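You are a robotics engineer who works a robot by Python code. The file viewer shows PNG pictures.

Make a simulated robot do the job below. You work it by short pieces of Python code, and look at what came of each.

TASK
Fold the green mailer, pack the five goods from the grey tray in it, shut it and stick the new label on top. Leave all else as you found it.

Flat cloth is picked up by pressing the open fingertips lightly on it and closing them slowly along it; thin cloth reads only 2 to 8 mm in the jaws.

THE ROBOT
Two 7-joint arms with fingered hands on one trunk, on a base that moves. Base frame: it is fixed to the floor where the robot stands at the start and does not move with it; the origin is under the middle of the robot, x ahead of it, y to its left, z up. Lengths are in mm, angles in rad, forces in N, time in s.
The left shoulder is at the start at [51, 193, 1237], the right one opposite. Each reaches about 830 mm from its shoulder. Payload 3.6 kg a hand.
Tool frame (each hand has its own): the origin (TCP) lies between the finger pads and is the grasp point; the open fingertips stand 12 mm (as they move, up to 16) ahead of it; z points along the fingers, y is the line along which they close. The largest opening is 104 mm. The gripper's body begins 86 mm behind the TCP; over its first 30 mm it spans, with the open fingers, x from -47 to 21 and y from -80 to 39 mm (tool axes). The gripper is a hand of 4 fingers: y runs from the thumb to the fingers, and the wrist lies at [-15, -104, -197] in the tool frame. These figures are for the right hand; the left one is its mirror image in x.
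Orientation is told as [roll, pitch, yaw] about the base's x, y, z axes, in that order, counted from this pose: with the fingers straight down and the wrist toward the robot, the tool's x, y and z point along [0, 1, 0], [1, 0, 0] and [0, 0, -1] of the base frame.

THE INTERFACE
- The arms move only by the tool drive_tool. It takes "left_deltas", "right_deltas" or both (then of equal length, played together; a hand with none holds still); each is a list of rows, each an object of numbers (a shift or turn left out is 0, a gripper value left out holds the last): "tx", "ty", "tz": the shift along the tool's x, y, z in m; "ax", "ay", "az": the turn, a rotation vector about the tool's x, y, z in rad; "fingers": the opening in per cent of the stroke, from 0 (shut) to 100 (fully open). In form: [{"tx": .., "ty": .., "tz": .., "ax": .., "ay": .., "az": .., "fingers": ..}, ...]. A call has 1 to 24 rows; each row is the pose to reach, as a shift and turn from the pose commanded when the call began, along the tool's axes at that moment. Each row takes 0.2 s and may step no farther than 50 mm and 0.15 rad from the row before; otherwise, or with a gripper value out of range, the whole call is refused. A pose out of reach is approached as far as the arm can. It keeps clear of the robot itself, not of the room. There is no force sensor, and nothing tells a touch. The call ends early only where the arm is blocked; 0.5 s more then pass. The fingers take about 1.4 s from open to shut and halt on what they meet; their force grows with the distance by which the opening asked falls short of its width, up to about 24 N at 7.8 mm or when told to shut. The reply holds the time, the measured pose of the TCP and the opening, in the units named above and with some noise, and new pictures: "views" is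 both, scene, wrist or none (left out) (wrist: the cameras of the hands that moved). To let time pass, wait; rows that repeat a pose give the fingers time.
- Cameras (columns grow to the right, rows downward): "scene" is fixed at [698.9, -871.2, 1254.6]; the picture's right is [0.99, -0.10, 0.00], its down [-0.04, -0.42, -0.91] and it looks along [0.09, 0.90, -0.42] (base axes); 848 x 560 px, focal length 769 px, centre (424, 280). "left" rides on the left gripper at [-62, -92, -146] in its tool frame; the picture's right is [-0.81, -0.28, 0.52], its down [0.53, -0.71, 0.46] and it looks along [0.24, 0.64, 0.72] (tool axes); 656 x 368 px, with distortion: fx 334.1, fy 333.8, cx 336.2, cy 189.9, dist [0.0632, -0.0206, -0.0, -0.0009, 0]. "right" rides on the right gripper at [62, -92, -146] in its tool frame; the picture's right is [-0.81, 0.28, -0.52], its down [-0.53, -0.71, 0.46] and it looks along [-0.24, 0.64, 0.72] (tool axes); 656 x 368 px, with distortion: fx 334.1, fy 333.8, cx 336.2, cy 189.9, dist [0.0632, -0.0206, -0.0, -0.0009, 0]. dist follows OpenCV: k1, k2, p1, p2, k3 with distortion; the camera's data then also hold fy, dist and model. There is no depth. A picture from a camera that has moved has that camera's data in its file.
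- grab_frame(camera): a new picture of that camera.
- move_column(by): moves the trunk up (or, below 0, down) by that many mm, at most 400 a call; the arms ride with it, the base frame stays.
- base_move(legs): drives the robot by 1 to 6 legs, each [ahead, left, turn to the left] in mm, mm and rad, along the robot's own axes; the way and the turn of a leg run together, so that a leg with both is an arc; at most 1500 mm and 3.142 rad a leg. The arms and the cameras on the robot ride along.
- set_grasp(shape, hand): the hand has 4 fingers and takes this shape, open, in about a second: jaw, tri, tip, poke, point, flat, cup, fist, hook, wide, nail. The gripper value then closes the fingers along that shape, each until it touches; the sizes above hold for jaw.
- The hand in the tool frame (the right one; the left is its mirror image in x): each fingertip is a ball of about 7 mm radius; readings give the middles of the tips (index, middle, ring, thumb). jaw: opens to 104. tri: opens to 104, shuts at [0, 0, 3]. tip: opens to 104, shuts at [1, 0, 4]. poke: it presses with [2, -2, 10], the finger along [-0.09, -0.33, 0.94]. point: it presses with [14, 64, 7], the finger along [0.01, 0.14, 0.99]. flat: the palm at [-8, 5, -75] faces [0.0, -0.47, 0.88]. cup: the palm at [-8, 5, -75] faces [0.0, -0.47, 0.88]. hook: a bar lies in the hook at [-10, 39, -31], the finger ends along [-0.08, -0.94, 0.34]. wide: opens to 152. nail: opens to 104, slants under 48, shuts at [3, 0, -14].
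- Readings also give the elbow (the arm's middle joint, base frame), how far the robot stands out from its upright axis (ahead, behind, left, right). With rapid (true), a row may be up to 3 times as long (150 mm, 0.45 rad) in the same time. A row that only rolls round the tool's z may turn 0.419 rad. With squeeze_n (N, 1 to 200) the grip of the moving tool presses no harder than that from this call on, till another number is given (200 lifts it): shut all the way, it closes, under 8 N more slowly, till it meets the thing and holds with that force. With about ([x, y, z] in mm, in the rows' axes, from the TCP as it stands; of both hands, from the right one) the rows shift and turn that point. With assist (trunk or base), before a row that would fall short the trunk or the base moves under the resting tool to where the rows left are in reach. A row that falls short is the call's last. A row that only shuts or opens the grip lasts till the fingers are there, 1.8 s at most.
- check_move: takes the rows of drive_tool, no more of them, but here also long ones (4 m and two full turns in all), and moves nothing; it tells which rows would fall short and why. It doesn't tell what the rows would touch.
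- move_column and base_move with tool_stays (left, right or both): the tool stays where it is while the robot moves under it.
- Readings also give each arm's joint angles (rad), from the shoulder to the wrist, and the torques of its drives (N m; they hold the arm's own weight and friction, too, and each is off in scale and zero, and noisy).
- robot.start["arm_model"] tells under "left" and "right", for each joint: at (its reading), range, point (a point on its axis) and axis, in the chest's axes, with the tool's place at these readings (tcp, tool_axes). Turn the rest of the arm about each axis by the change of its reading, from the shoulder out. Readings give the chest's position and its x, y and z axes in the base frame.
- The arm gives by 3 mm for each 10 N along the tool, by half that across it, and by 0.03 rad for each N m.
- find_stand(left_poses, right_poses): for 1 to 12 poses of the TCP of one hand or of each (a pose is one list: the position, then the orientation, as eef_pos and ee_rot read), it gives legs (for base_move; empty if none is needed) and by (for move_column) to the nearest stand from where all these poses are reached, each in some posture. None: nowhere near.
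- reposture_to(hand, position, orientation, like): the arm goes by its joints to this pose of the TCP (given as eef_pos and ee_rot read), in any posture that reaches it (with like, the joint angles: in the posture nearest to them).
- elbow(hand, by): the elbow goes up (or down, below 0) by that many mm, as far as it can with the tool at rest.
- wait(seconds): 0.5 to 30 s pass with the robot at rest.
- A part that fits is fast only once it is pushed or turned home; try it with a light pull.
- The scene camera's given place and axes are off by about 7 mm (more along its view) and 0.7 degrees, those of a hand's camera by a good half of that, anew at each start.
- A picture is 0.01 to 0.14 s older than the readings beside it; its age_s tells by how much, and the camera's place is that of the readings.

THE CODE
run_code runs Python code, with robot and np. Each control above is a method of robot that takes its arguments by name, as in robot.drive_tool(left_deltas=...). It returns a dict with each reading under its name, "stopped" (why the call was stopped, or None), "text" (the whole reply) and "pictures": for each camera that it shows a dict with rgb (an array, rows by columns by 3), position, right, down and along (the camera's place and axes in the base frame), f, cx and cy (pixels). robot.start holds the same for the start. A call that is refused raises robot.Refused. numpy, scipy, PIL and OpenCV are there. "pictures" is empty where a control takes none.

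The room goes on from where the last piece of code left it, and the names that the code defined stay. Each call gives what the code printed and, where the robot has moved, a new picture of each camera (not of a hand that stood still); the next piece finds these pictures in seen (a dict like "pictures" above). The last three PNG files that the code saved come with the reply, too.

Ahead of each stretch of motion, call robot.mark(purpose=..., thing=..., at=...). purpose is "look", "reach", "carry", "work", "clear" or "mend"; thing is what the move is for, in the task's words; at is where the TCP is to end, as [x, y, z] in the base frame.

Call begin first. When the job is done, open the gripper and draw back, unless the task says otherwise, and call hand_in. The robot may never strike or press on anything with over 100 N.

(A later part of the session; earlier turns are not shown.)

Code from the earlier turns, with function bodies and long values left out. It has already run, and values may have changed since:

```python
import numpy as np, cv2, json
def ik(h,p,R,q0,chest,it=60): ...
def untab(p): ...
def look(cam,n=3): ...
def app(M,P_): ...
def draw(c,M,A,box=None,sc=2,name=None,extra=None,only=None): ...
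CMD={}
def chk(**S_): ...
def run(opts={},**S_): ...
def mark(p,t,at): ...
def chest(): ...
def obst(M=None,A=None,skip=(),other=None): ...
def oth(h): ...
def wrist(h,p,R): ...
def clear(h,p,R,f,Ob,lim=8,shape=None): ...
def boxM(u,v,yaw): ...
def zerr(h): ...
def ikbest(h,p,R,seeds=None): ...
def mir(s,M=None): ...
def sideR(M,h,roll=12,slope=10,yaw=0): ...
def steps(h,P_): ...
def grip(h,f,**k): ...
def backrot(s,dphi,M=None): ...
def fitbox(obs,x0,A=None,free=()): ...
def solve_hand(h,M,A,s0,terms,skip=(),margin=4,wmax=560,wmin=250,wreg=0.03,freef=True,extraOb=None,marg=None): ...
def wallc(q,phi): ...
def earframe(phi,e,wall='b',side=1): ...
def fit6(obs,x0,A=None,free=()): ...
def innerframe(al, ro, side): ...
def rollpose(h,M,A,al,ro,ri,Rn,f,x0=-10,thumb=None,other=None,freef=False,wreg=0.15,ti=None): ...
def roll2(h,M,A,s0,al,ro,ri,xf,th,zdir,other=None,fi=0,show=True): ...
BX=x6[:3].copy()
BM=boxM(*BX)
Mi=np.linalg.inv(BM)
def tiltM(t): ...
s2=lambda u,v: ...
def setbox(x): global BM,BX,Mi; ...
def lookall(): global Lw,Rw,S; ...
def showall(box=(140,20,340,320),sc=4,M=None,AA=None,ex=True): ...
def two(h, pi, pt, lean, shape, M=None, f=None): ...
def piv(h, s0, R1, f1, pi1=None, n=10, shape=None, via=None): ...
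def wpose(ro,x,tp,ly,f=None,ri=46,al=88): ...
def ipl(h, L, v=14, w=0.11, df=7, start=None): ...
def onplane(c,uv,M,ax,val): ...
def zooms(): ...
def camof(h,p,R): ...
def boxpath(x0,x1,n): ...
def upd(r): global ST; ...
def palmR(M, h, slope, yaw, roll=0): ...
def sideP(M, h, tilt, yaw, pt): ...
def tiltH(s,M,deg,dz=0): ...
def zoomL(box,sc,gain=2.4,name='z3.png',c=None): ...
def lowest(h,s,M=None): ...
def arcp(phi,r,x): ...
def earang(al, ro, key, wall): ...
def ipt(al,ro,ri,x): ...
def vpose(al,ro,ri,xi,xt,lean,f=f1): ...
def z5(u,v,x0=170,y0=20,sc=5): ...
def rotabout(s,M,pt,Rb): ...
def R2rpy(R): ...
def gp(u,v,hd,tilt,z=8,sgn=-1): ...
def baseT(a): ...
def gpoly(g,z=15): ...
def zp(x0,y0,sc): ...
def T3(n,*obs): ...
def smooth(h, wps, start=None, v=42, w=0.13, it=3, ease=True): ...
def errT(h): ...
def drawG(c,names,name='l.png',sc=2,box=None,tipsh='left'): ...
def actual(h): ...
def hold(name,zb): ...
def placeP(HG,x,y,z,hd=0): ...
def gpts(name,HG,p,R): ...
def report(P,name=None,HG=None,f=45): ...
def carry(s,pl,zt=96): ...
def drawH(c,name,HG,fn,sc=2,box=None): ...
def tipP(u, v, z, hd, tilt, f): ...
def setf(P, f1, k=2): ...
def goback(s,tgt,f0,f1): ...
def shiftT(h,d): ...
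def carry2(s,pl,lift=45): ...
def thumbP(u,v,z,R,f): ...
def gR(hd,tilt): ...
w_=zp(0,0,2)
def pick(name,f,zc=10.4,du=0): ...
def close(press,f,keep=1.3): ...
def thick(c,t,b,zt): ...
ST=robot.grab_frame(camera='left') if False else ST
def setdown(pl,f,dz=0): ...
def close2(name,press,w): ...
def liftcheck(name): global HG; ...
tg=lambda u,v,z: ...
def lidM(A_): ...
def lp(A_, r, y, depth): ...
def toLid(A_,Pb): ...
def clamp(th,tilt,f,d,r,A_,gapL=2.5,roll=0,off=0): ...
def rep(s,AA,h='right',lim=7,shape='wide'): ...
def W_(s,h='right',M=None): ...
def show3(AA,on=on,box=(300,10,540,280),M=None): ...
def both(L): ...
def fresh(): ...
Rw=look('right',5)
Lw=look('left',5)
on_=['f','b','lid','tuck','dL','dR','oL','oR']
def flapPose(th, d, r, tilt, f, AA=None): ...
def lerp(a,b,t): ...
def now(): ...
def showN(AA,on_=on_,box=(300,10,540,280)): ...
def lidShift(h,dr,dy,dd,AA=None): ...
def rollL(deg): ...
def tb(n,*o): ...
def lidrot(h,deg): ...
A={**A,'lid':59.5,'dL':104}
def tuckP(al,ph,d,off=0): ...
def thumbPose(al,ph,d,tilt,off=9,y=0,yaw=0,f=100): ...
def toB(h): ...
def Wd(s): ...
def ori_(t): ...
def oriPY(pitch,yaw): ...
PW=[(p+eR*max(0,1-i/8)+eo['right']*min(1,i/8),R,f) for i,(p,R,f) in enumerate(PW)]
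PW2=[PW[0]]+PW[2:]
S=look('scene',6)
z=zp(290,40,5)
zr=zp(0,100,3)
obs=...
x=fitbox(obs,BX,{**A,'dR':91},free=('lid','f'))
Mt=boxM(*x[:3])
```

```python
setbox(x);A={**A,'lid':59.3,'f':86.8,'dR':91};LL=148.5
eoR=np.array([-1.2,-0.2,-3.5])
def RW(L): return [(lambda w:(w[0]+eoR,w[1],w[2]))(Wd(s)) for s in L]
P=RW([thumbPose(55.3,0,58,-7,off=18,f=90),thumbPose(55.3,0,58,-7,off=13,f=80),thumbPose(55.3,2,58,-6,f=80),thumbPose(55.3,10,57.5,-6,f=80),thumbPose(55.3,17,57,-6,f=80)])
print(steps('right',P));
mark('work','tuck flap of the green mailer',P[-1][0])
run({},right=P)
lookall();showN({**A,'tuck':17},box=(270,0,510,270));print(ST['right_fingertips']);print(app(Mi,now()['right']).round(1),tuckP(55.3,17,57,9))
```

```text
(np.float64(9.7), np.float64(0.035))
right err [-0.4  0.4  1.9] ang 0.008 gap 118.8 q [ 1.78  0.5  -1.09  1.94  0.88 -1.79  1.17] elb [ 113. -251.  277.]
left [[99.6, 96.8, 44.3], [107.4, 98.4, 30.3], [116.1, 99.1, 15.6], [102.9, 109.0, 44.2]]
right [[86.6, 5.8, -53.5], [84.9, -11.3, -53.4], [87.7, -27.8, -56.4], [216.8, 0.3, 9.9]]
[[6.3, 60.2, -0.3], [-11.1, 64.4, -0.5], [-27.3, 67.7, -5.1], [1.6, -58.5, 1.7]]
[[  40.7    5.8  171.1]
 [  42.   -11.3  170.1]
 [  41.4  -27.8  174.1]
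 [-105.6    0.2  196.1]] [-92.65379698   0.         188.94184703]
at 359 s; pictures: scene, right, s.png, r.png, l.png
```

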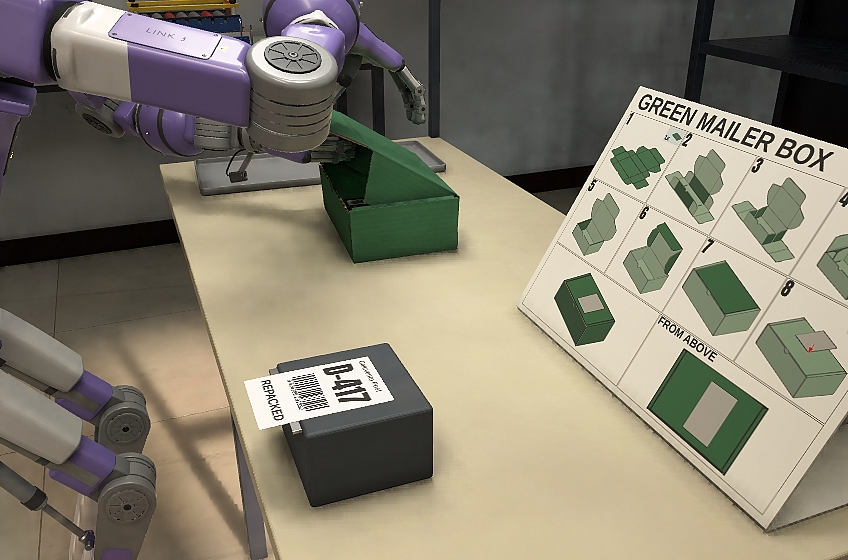

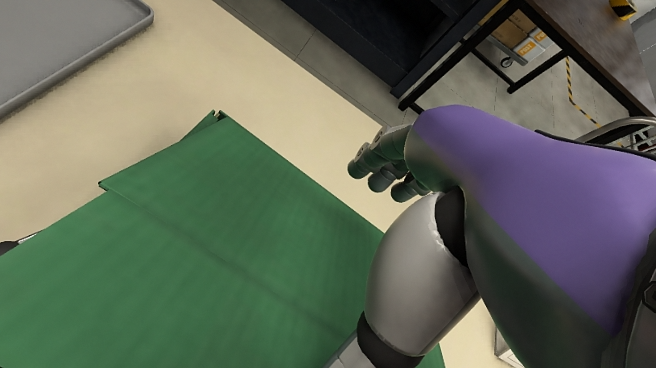

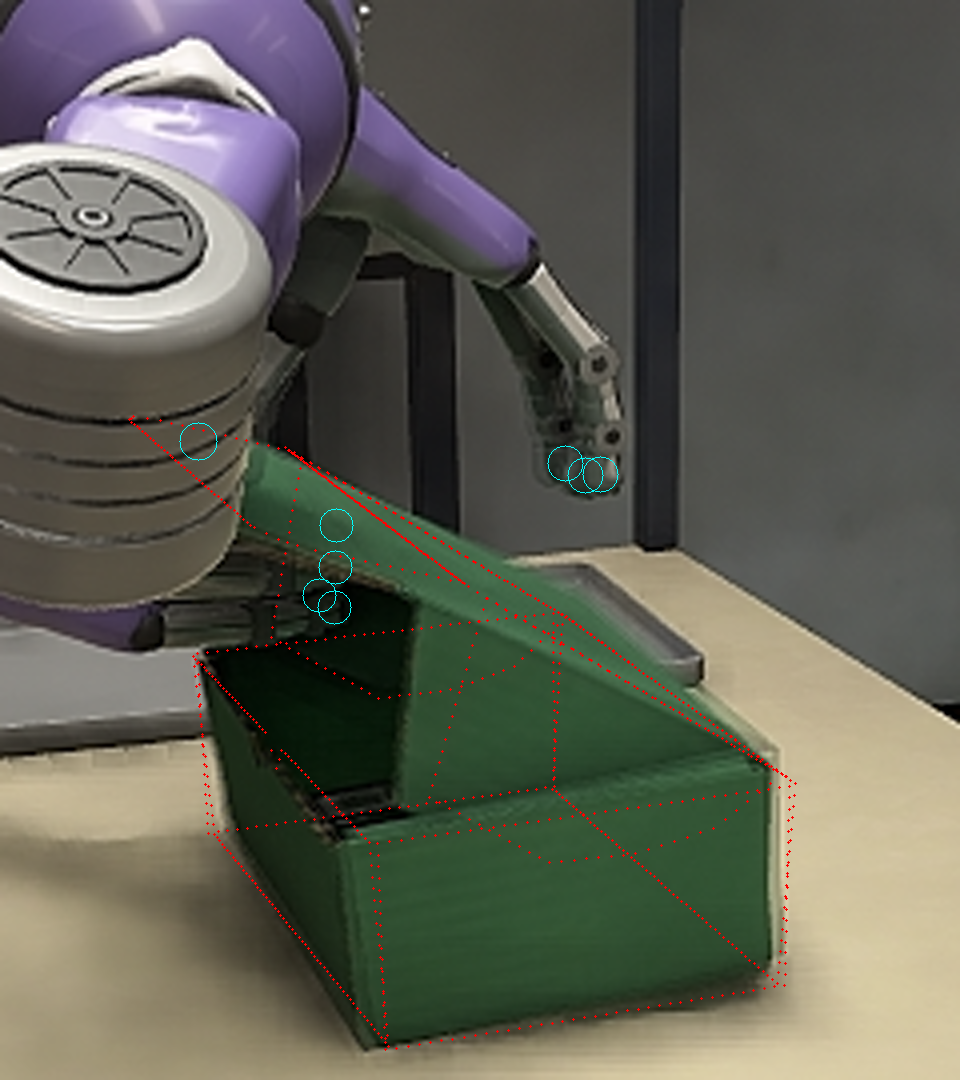

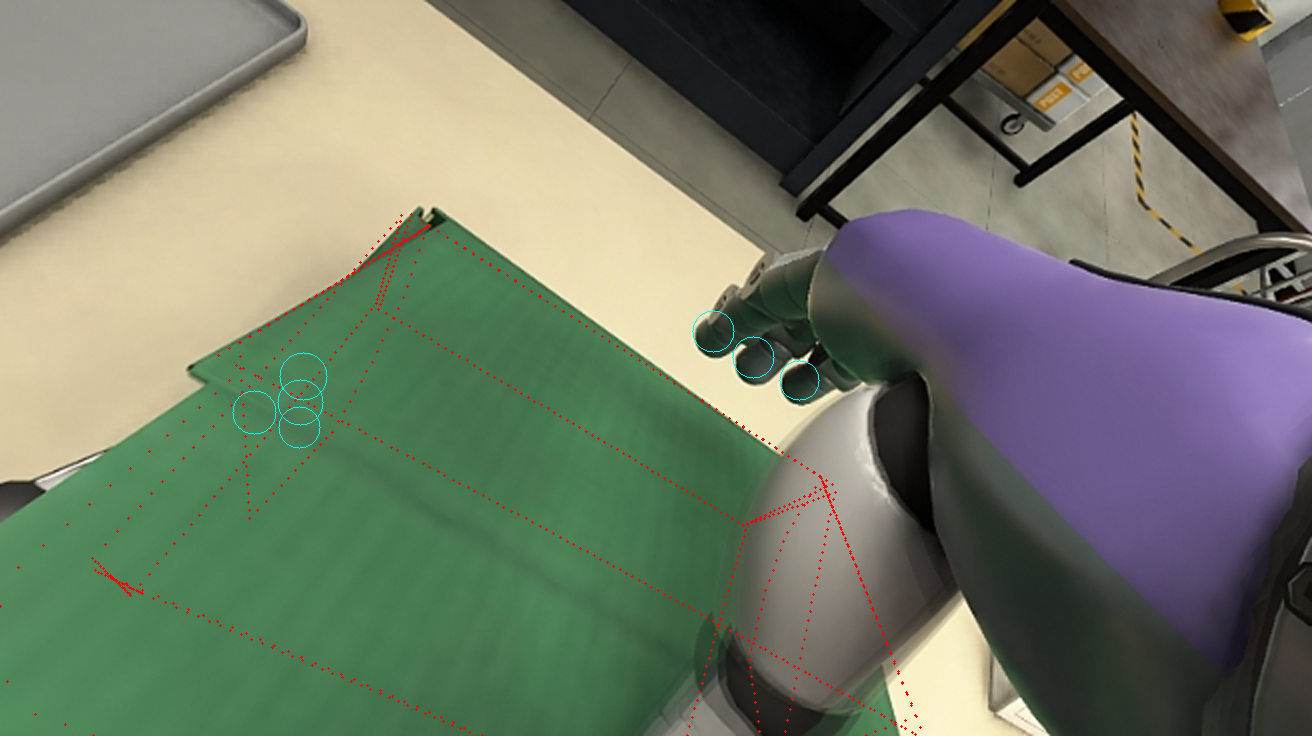

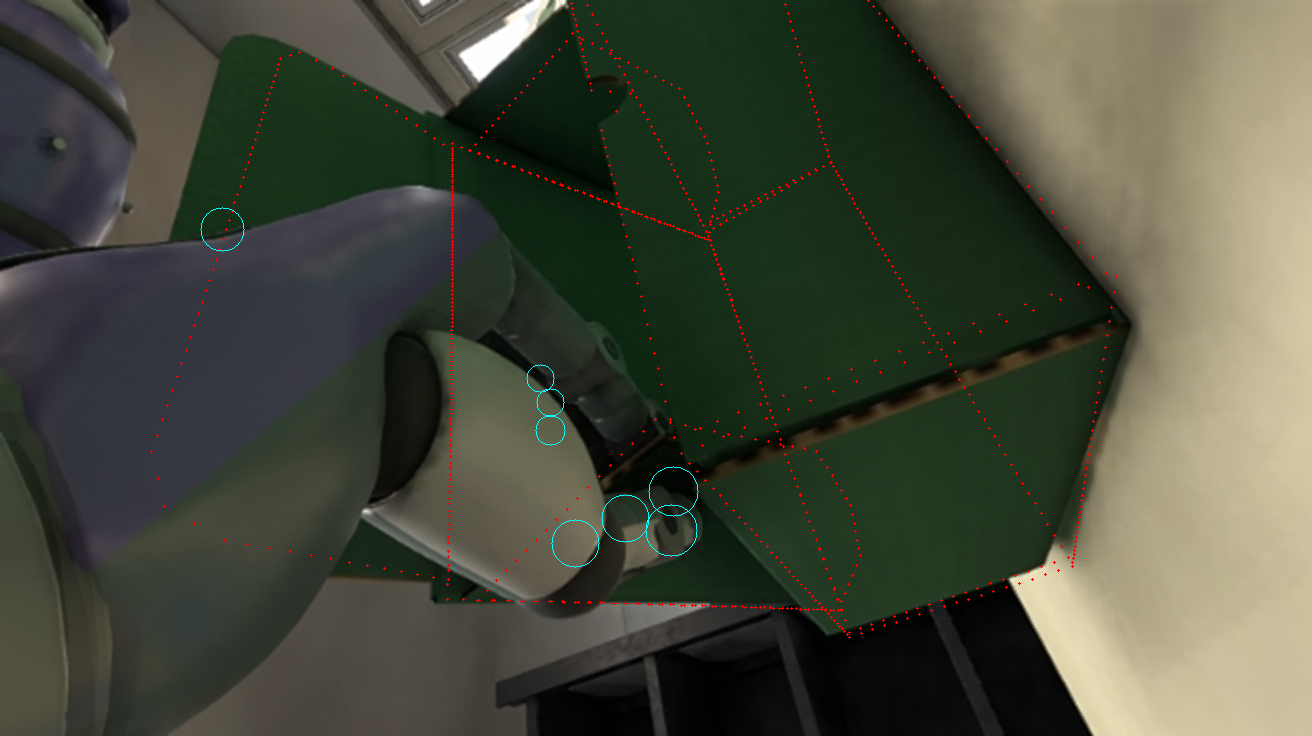

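```python
lookall();S=look('scene',6)
zoomL((290,40,490,280),5,1.8,'s.png',S)
zoomL((0,0,656,368),2,1.5,'r.png',Rw);zoomL((0,0,656,368),2,2.6,'l.png',Lw)
tp=now();p,R=actual('right');print(((tp['right']-p)@R).round(1),app(Mi,tp['right']).round(1),app(Mi,tp['left']).round(1))
```

```text
[[  5.7  67.4  -2.1]
 [-11.3  68.9  -1.3]
 [-27.8  68.1  -5.2]
 [ -1.1 -76.3  -9.2]] [[  40.7    5.8  171.1]
 [  42.   -11.3  170.1]
 [  41.4  -27.8  174.1]
 [-101.5    0.   193.1]] [[-26.6  97.1  96.1]
 [-24.1  98.4 113.1]
 [-24.  102.5 131.1]
 [-28.3 109.   99.1]]
at 365 s; pictures: scene, s.png, r.png, l.png
```

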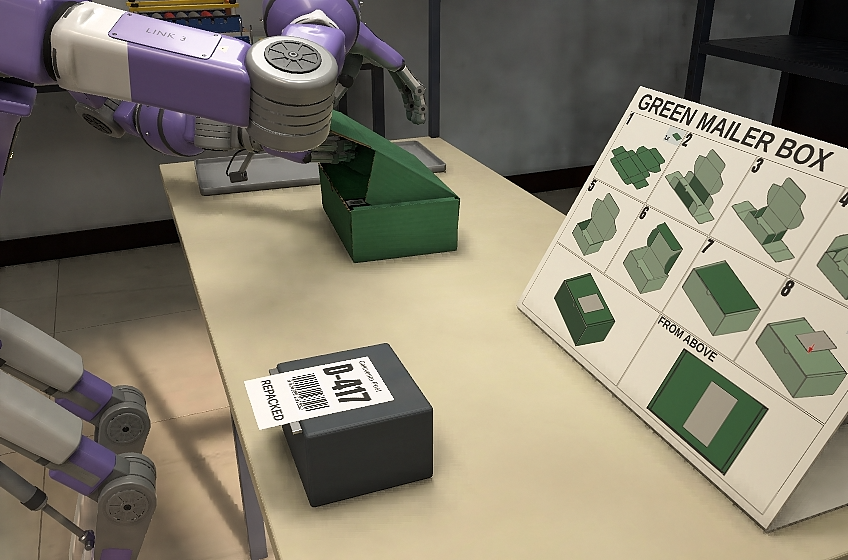

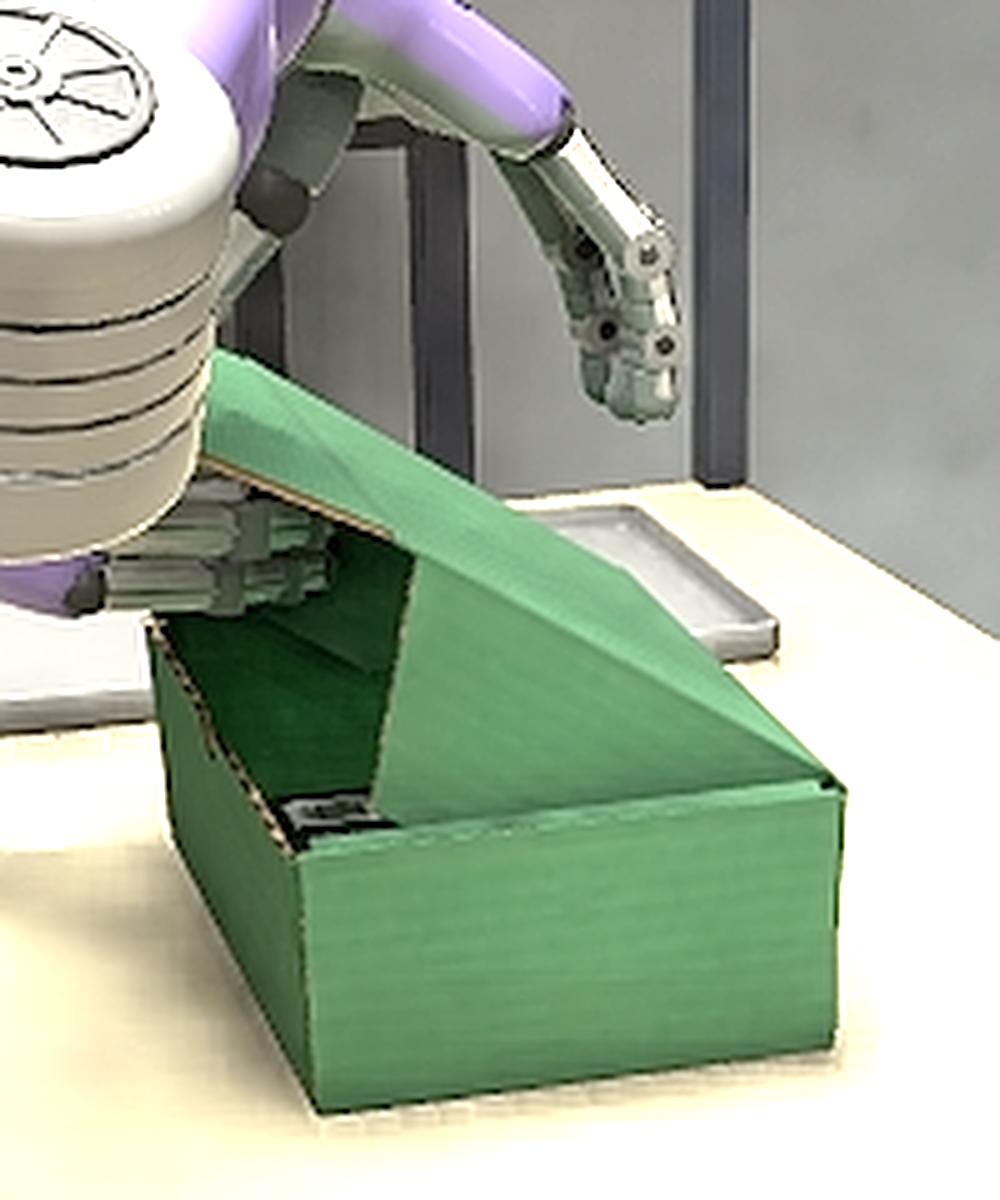

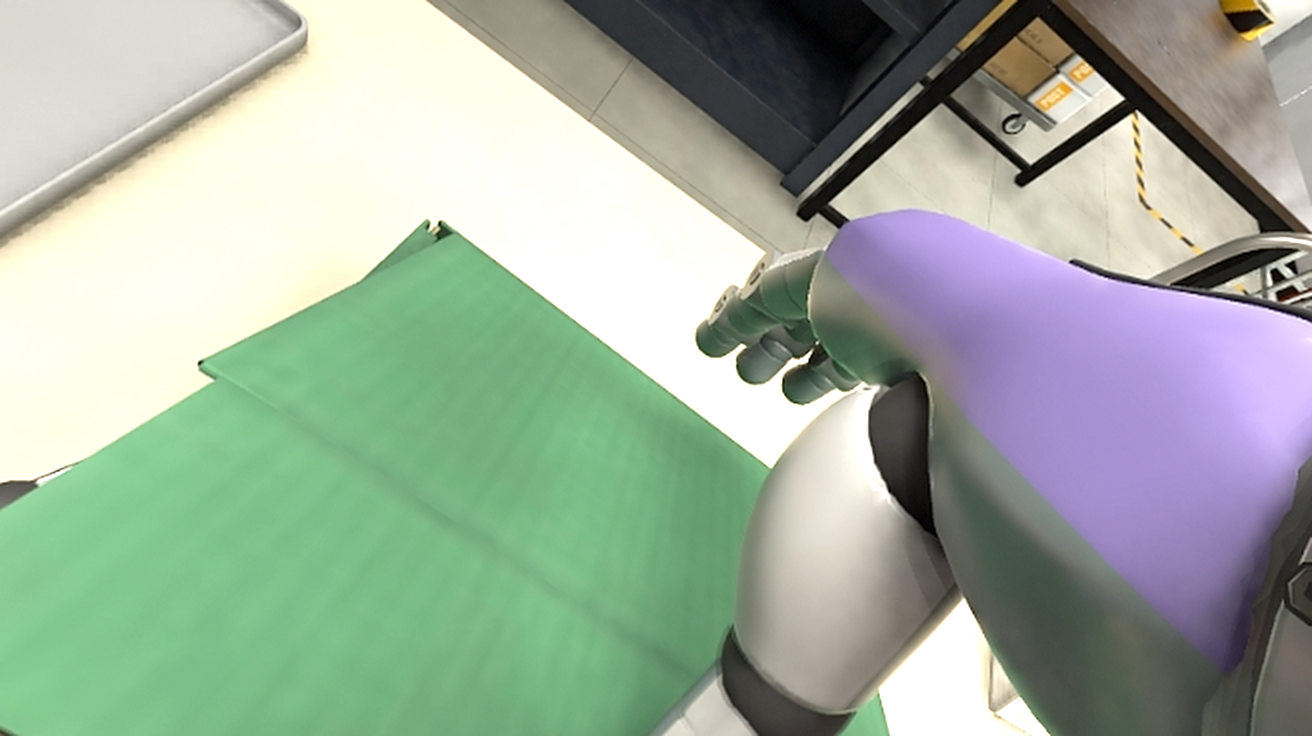

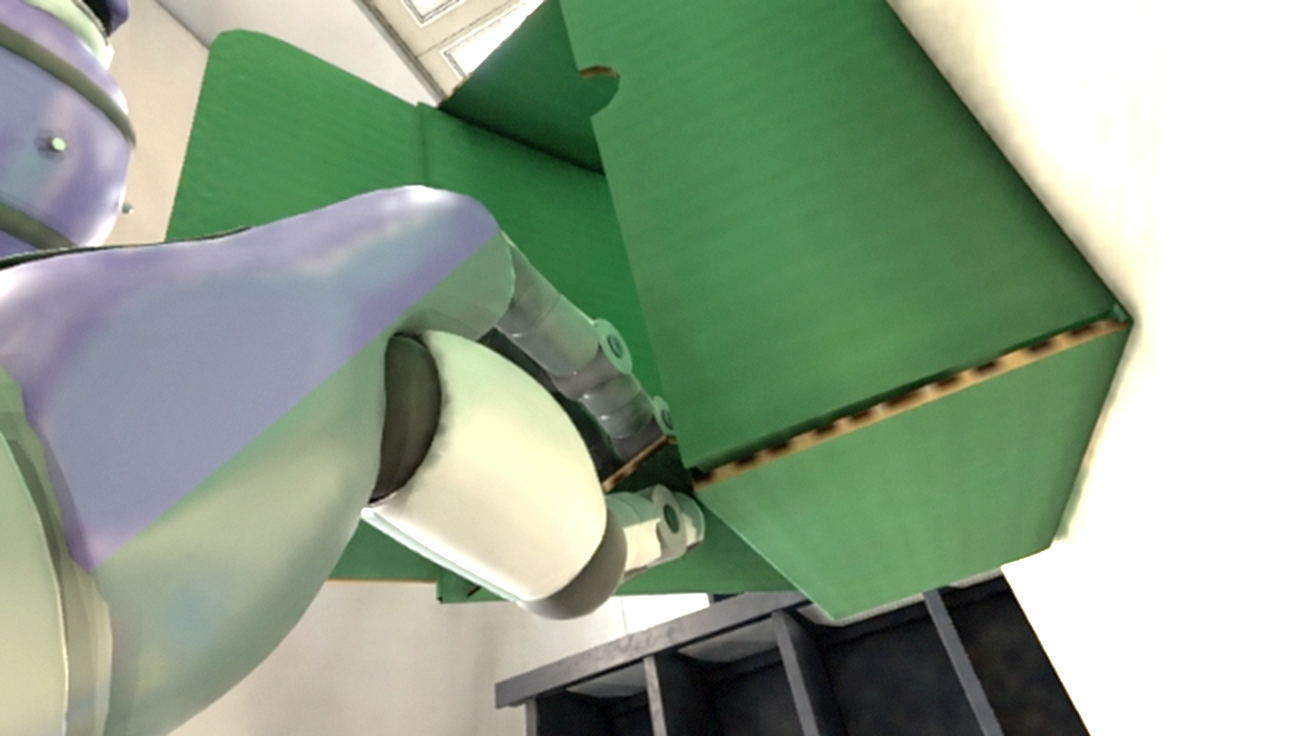

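```python
import time
for i in range(6):
    tp=now();print(((tp['right']-p)@R).round(0)[[0,3]].tolist());time.sleep(.3)
```

```text
[[6.0, 67.0, -2.0], [-0.0, -76.0, -8.0]]
[[6.0, 67.0, -2.0], [1.0, -75.0, -8.0]]
[[6.0, 67.0, -2.0], [1.0, -75.0, -7.0]]
[[6.0, 67.0, -2.0], [2.0, -74.0, -8.0]]
[[6.0, 67.0, -2.0], [1.0, -73.0, -9.0]]
[[6.0, 67.0, -2.0], [0.0, -74.0, -8.0]]
at 369 s; pictures: scene
```

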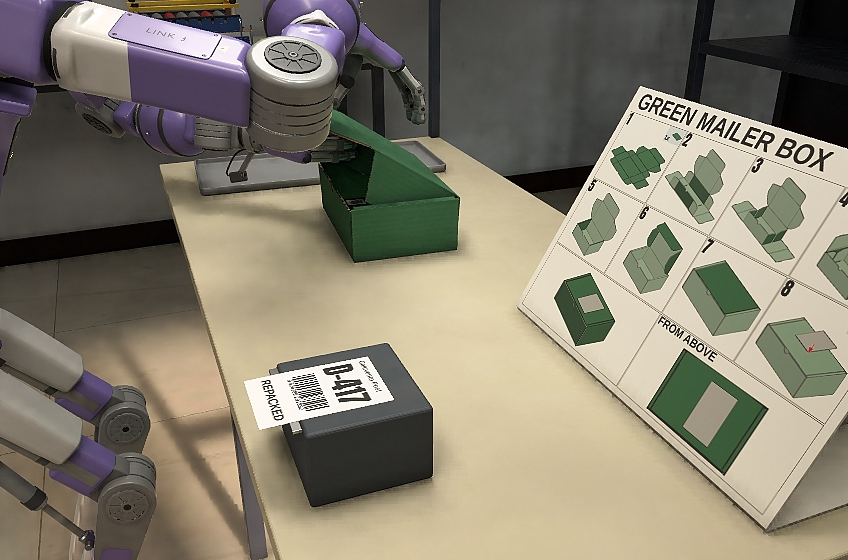

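```python
lookall()
z=zp(290,40,5)
obs=[(S,z(317,1114),'oR',0),(S,z(833,1046),'oR',1),(S,z(173,840),'oL',0),(S,z(152,623),'f',2),(S,z(290,856),'f',6),(S,z(830,778),'lid',0),(S,z(396,539),'lid',1),(S,z(370,803),'dR',4),
(Rw,w_(452,230),'lid',3),(Rw,w_(200,368),'lid',2),(Rw,w_(427,221),'oL',2),
(Lw,w_(1050,548),'oL',1),(Lw,w_(1131,322),'oL',0),(Lw,w_(836,619),'oL',2),(Lw,w_(694,491),'oL',3),(Lw,w_(440,602),'lid',2),(Lw,w_(684,466),'f',2),(Lw,w_(418,104),'lid',1),(Lw,w_(213,42),'tuck',3)]
x=fitbox(obs,[303,18,-4],{**A,'tuck':14},free=('lid','tuck'))
Mt=boxM(*x[:3]);AA={**A,'lid':x[3],'tuck':x[4]}
tb('creaseL',(Rw,*w_(200,368)),(Lw,*w_(440,602)))
tb('creaseR',(S,*z(396,539)),(Lw,*w_(418,104)))
tb('oL2',(Rw,*w_(427,221)),(Lw,*w_(836,619)))
tb('fTL',(S,*z(152,623)),(Lw,*w_(684,466)))
tp=now();print(app(np.linalg.inv(Mt),tp['right']).round(1),app(np.linalg.inv(Mt),tp['left']).round(1))
e=np.r_[tp['left'],tp['right']]
draw(S,Mt,AA,(270,0,510,270),4,'s.png',only=on_,extra=e);draw(Rw,Mt,AA,None,2,'r.png',only=on_,extra=e);draw(Lw,Mt,AA,None,2,'l.png',only=on_,extra=e)
```

```text
[303.8  17.6  -5.1] {'lid': 62.0, 'tuck': 4.4} median 2.4 bad [('lid', 1, 4), ('lid', 2, 4), ('lid', 2, 11), ('f', 2, 5), ('lid', 1, 6), ('tuck', 3, 7)]
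creaseL [[-46.1 107.6 160.3]] [0.7, 0.7]
creaseR [[ -45.6 -108.8  160.6]] [0.5, 0.5]
oL2 [[ 77.8 119.7  80.2]] [0.8, 0.8]
fTL [[-79.8 114.9  76.8]] [1.5, 1.5]
[[ 47.3  10.8 171.1]
 [ 50.2  -6.1 170.1]
 [ 51.1 -22.5 174.1]
 [-91.   -4.8 192.1]] [[-27.3  95.1  98.1]
 [-25.8  97.9 114.1]
 [-25.4  99.9 130.1]
 [-31.2 107.1 100.1]]
at 373 s; pictures: scene, s.png, r.png, l.png
```

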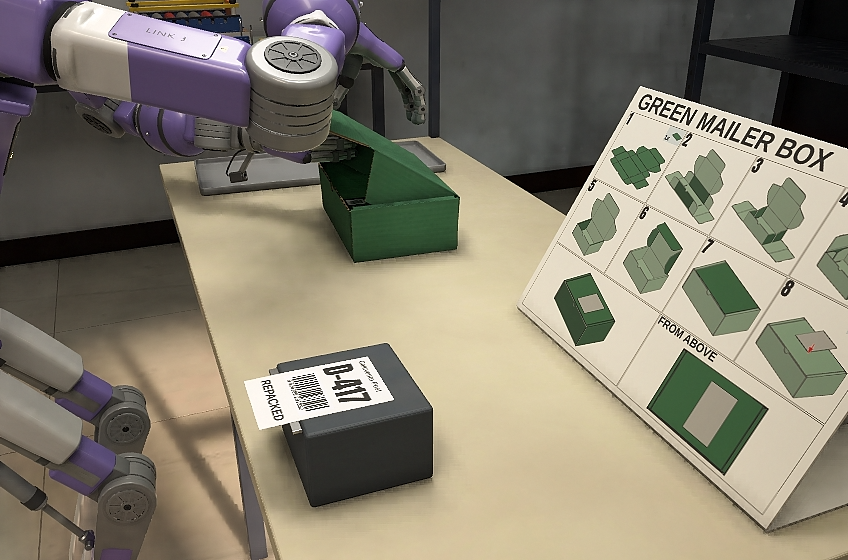

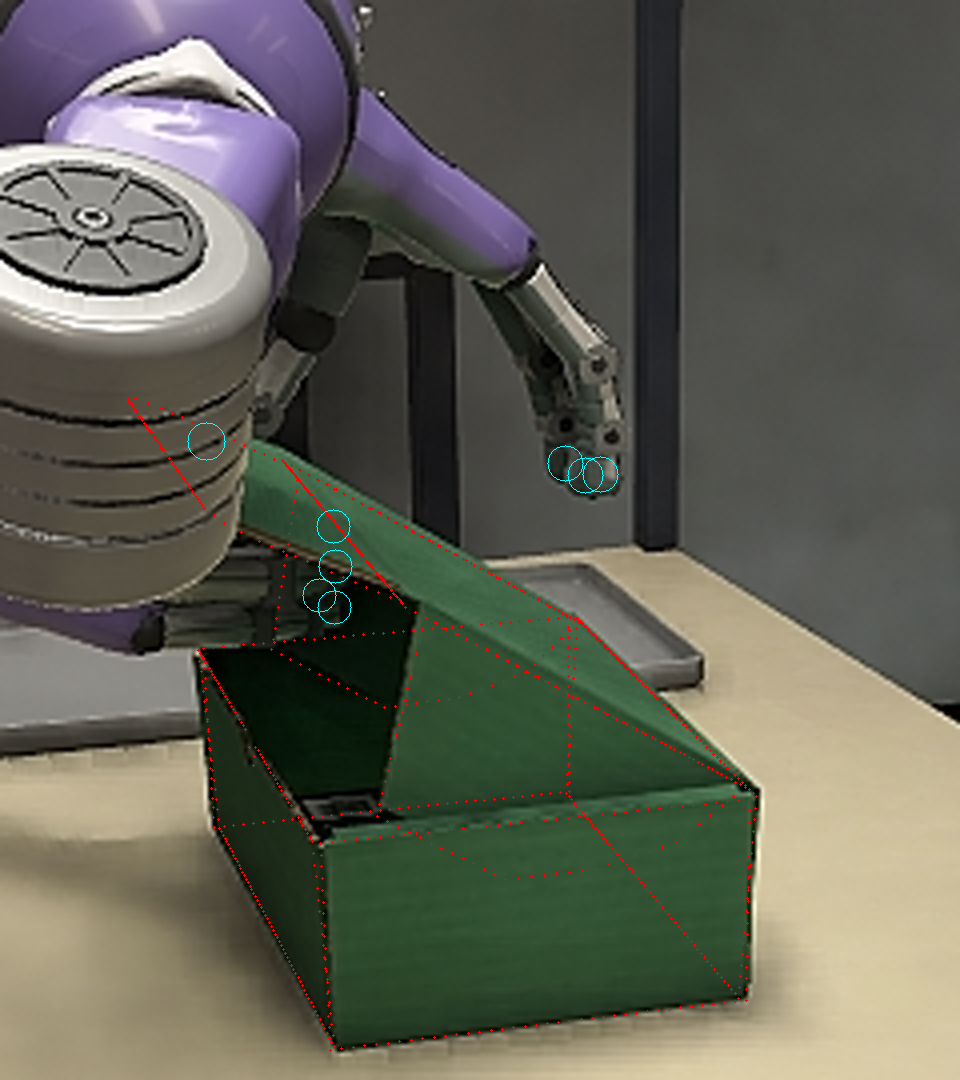

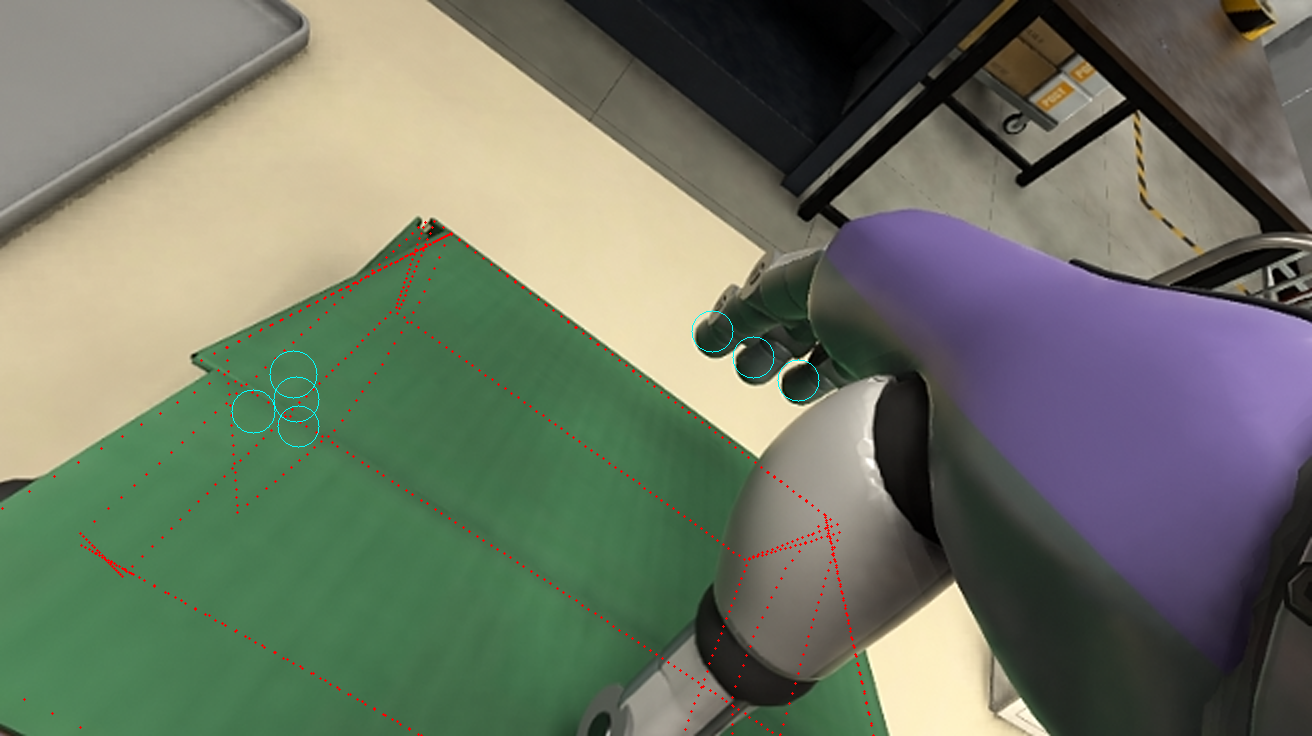

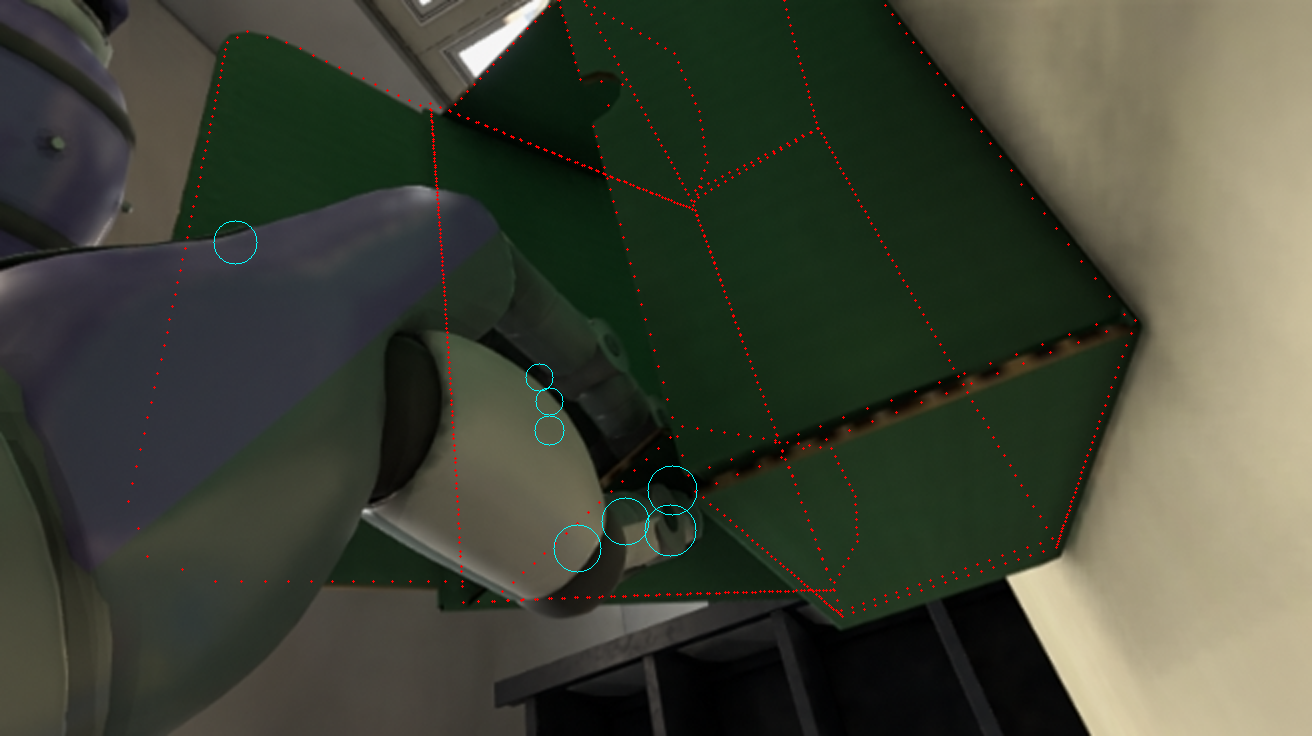

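```python
setbox([303.8,17.6,-5.1]);A={**A,'lid':61.3,'tuck':6}
def tiltOf(al,ph): return float(np.interp(al+ph-90,[-30,-5,30,60,77],[-5,5,28,50,61]))
def dOf(ph): return float(np.interp(ph,[0,103],[60,54]))
def TP(al,ph,off=9,y=0,dd=0): return thumbPose(al,ph,dOf(ph)+dd,tiltOf(al,ph),off=off,y=y)
seq=[(57,6),(56.5,17),(56,28),(56,45),(56,60),(57,75),(58,90),(60,103),(65,102)]
q=ST['right_joint angles']
for al,ph in seq:
    s=RW([TP(al,ph)])[0];q,e,mg,P_=ik('right',s[0],s[1],q,chest(),60)
    print(al,ph,app(Mi,s[0])[0].round(),clear('right',*s,obst(BM,{**A,'lid':al+4,'tuck':ph},other=oth('left')),12),q.round(2),untab(P_[3]).round(),untab(wrist('right',s[0],s[1])).round())
chk(right=RW([TP(*a) for a in seq]))
for ph in (6,20,28,35): print(ph,clear('left',*actual('left'),20,obst(BM,{**A,'lid':60.5,'tuck':ph},skip=('dL',)),25))
```

```text
57 6 [-12.   0. 171.] W370 tuck:th_9 -3 [ 2.11  0.55 -1.53  1.93  1.04 -1.55  1.46] [ 114. -264.  362.] [170.  14. 421.]
56.5 17 [-15.   0. 168.] W350 tuck:th_9 -2 [ 2.13  0.57 -1.58  2.    0.96 -1.54  1.53] [ 113. -268.  365.] [149.  16. 409.]
56 28 [-17.   0. 165.] W332 tuck:th_9 -2 [ 2.11  0.57 -1.59  2.06  0.86 -1.56  1.58] [ 112. -269.  358.] [131.  18. 395.]
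56 45 [-17.   0. 164.] W294 tuck:th_9 -1 [ 2.04  0.58 -1.61  2.17  0.59 -1.64  1.67] [ 111. -271.  338.] [ 89.  22. 361.]
56 60 [-17.   0. 163.] W272 tuck:th_9 -0 [ 1.89  0.57 -1.57  2.24  0.29 -1.74  1.64] [ 107. -269.  298.] [ 60.  24. 324.]
57 75 [-17.   0. 163.] W261 tuck:th_9 1 [ 1.46  0.53 -1.3   2.28 -0.22 -1.76  1.33] [  68. -259.  193.] [ 33.  27. 275.]
58 90 [-17.   0. 164.] W270 tuck:th_9 2 [ 0.96  0.38 -0.96  2.26 -0.71 -1.44  1.01] [ -23. -219.   90.] [ 16.  28. 223.]
60 103 [-17.   0. 163.] W293 tuck:th_9 3 [ 0.75  0.32 -0.86  2.2  -1.   -1.16  1.06] [ -75. -202.   62.] [ 10.  29. 174.]
65 102 [-22.   0. 152.] W305 f:th_9 2, tuck:th_9 3 [ 0.66  0.29 -0.83  2.17 -1.12 -1.06  1.12] [-100. -194.   54.] [  4.  29. 151.]
9 rows: every row is in reach
right fingertips at the last pose, as now bent (base frame): [[760.0, 266.0, 1015.0], [764.0, 249.0, 1015.0], [763.0, 233.0, 1017.0], [689.0, 249.0, 894.0]]
6 W298 f:f0_2 14, lid:f2_9 5, tuck:f2_5 11, fL:th_9 18, oL:th_9 14, iL:th_9 16
20 W298 f:f0_2 14, lid:f2_9 5, tuck:f2_3 9, fL:th_9 18, oL:th_9 14, iL:th_9 16
28 W298 f:f0_2 14, lid:f2_9 5, tuck:f2_0 1, fL:th_9 18, oL:th_9 14, iL:th_9 16
35 W298 f:f0_2 14, lid:f2_9 5, tuck:palm -8, fL:th_9 18, oL:th_9 14, iL:th_9 16
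at 375 s; pictures: scene
```

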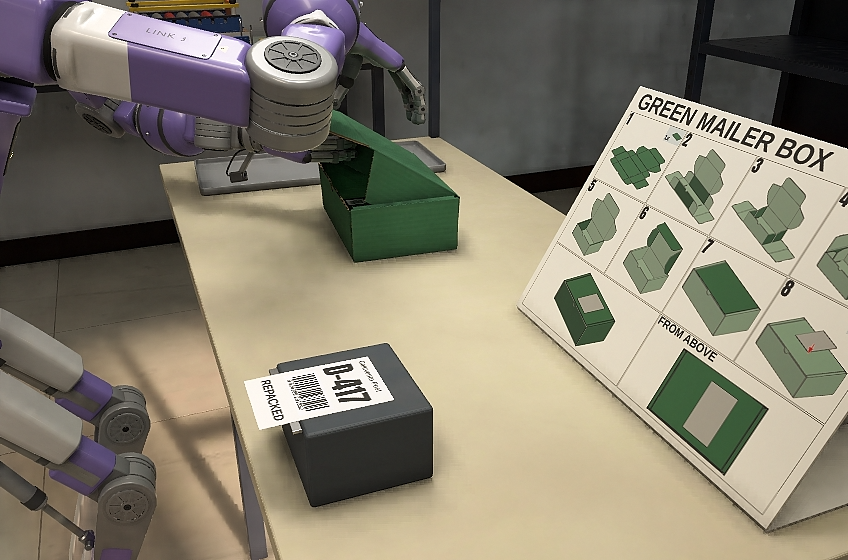

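```python
eoR=np.array([0.2,-0.3,-2.5])
a=RW([TP(57,4,off=12)])[0]
P=[(CMD['right'][0]*.5+a[0]*.5+[0,0,2],CMD['right'][1],100),a]+RW([TP(56.8,8),TP(56.5,16),TP(56.5,23)])
print(steps('right',P),app(Mi,CMD['right'][0]).round(),[app(Mi,s[0])[0].round().tolist() for s in P])
mark('work','tuck flap of the green mailer',P[-1][0])
run({},right=P)
lookall();showN({**A,'lid':60.5,'tuck':23},box=(270,0,510,270));print(ST['right_fingertips']);tp=now();p,R=actual('right');print(((tp['right']-p)@R).round(1),app(Mi,tp['right'])[3].round(1),tuckP(56.5,23,dOf(23),9))
```

```text
(np.float64(5.8), np.float64(0.098)) [[-19.  -1. 174.]] [[-14.0, -1.0, 176.0], [-8.0, -0.0, 175.0], [-11.0, -0.0, 171.0], [-13.0, -0.0, 169.0], [-15.0, -0.0, 167.0]]
right err [0.9 1.4 3. ] ang 0.003 gap 151.8 q [ 1.75  0.5  -1.15  2.03  0.69 -1.81  1.31] elb [ 110. -253.  268.]
left [[102.5, 95.1, 42.3], [109.5, 97.8, 29.0], [119.6, 100.2, 16.5], [106.2, 107.0, 43.6]]
right [[72.7, 5.1, -82.9], [71.5, -12.4, -82.5], [72.9, -28.8, -86.4], [209.2, 1.1, 14.6]]
[[6.4, 82.8, -14.0], [-10.4, 83.6, -12.5], [-28.1, 83.8, -16.7], [1.5, -84.8, -17.4]]
[[  4.2  81.7 -13.6]
 [-13.3  82.4 -12.6]
 [-29.7  83.6 -16.5]
 [ -0.2 -86.1 -15.6]] [-101.1    1.1  181.1] [-98.86984865   0.         180.0019078 ]
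at 376 s; pictures: scene, right, s.png, r.png, l.png
```

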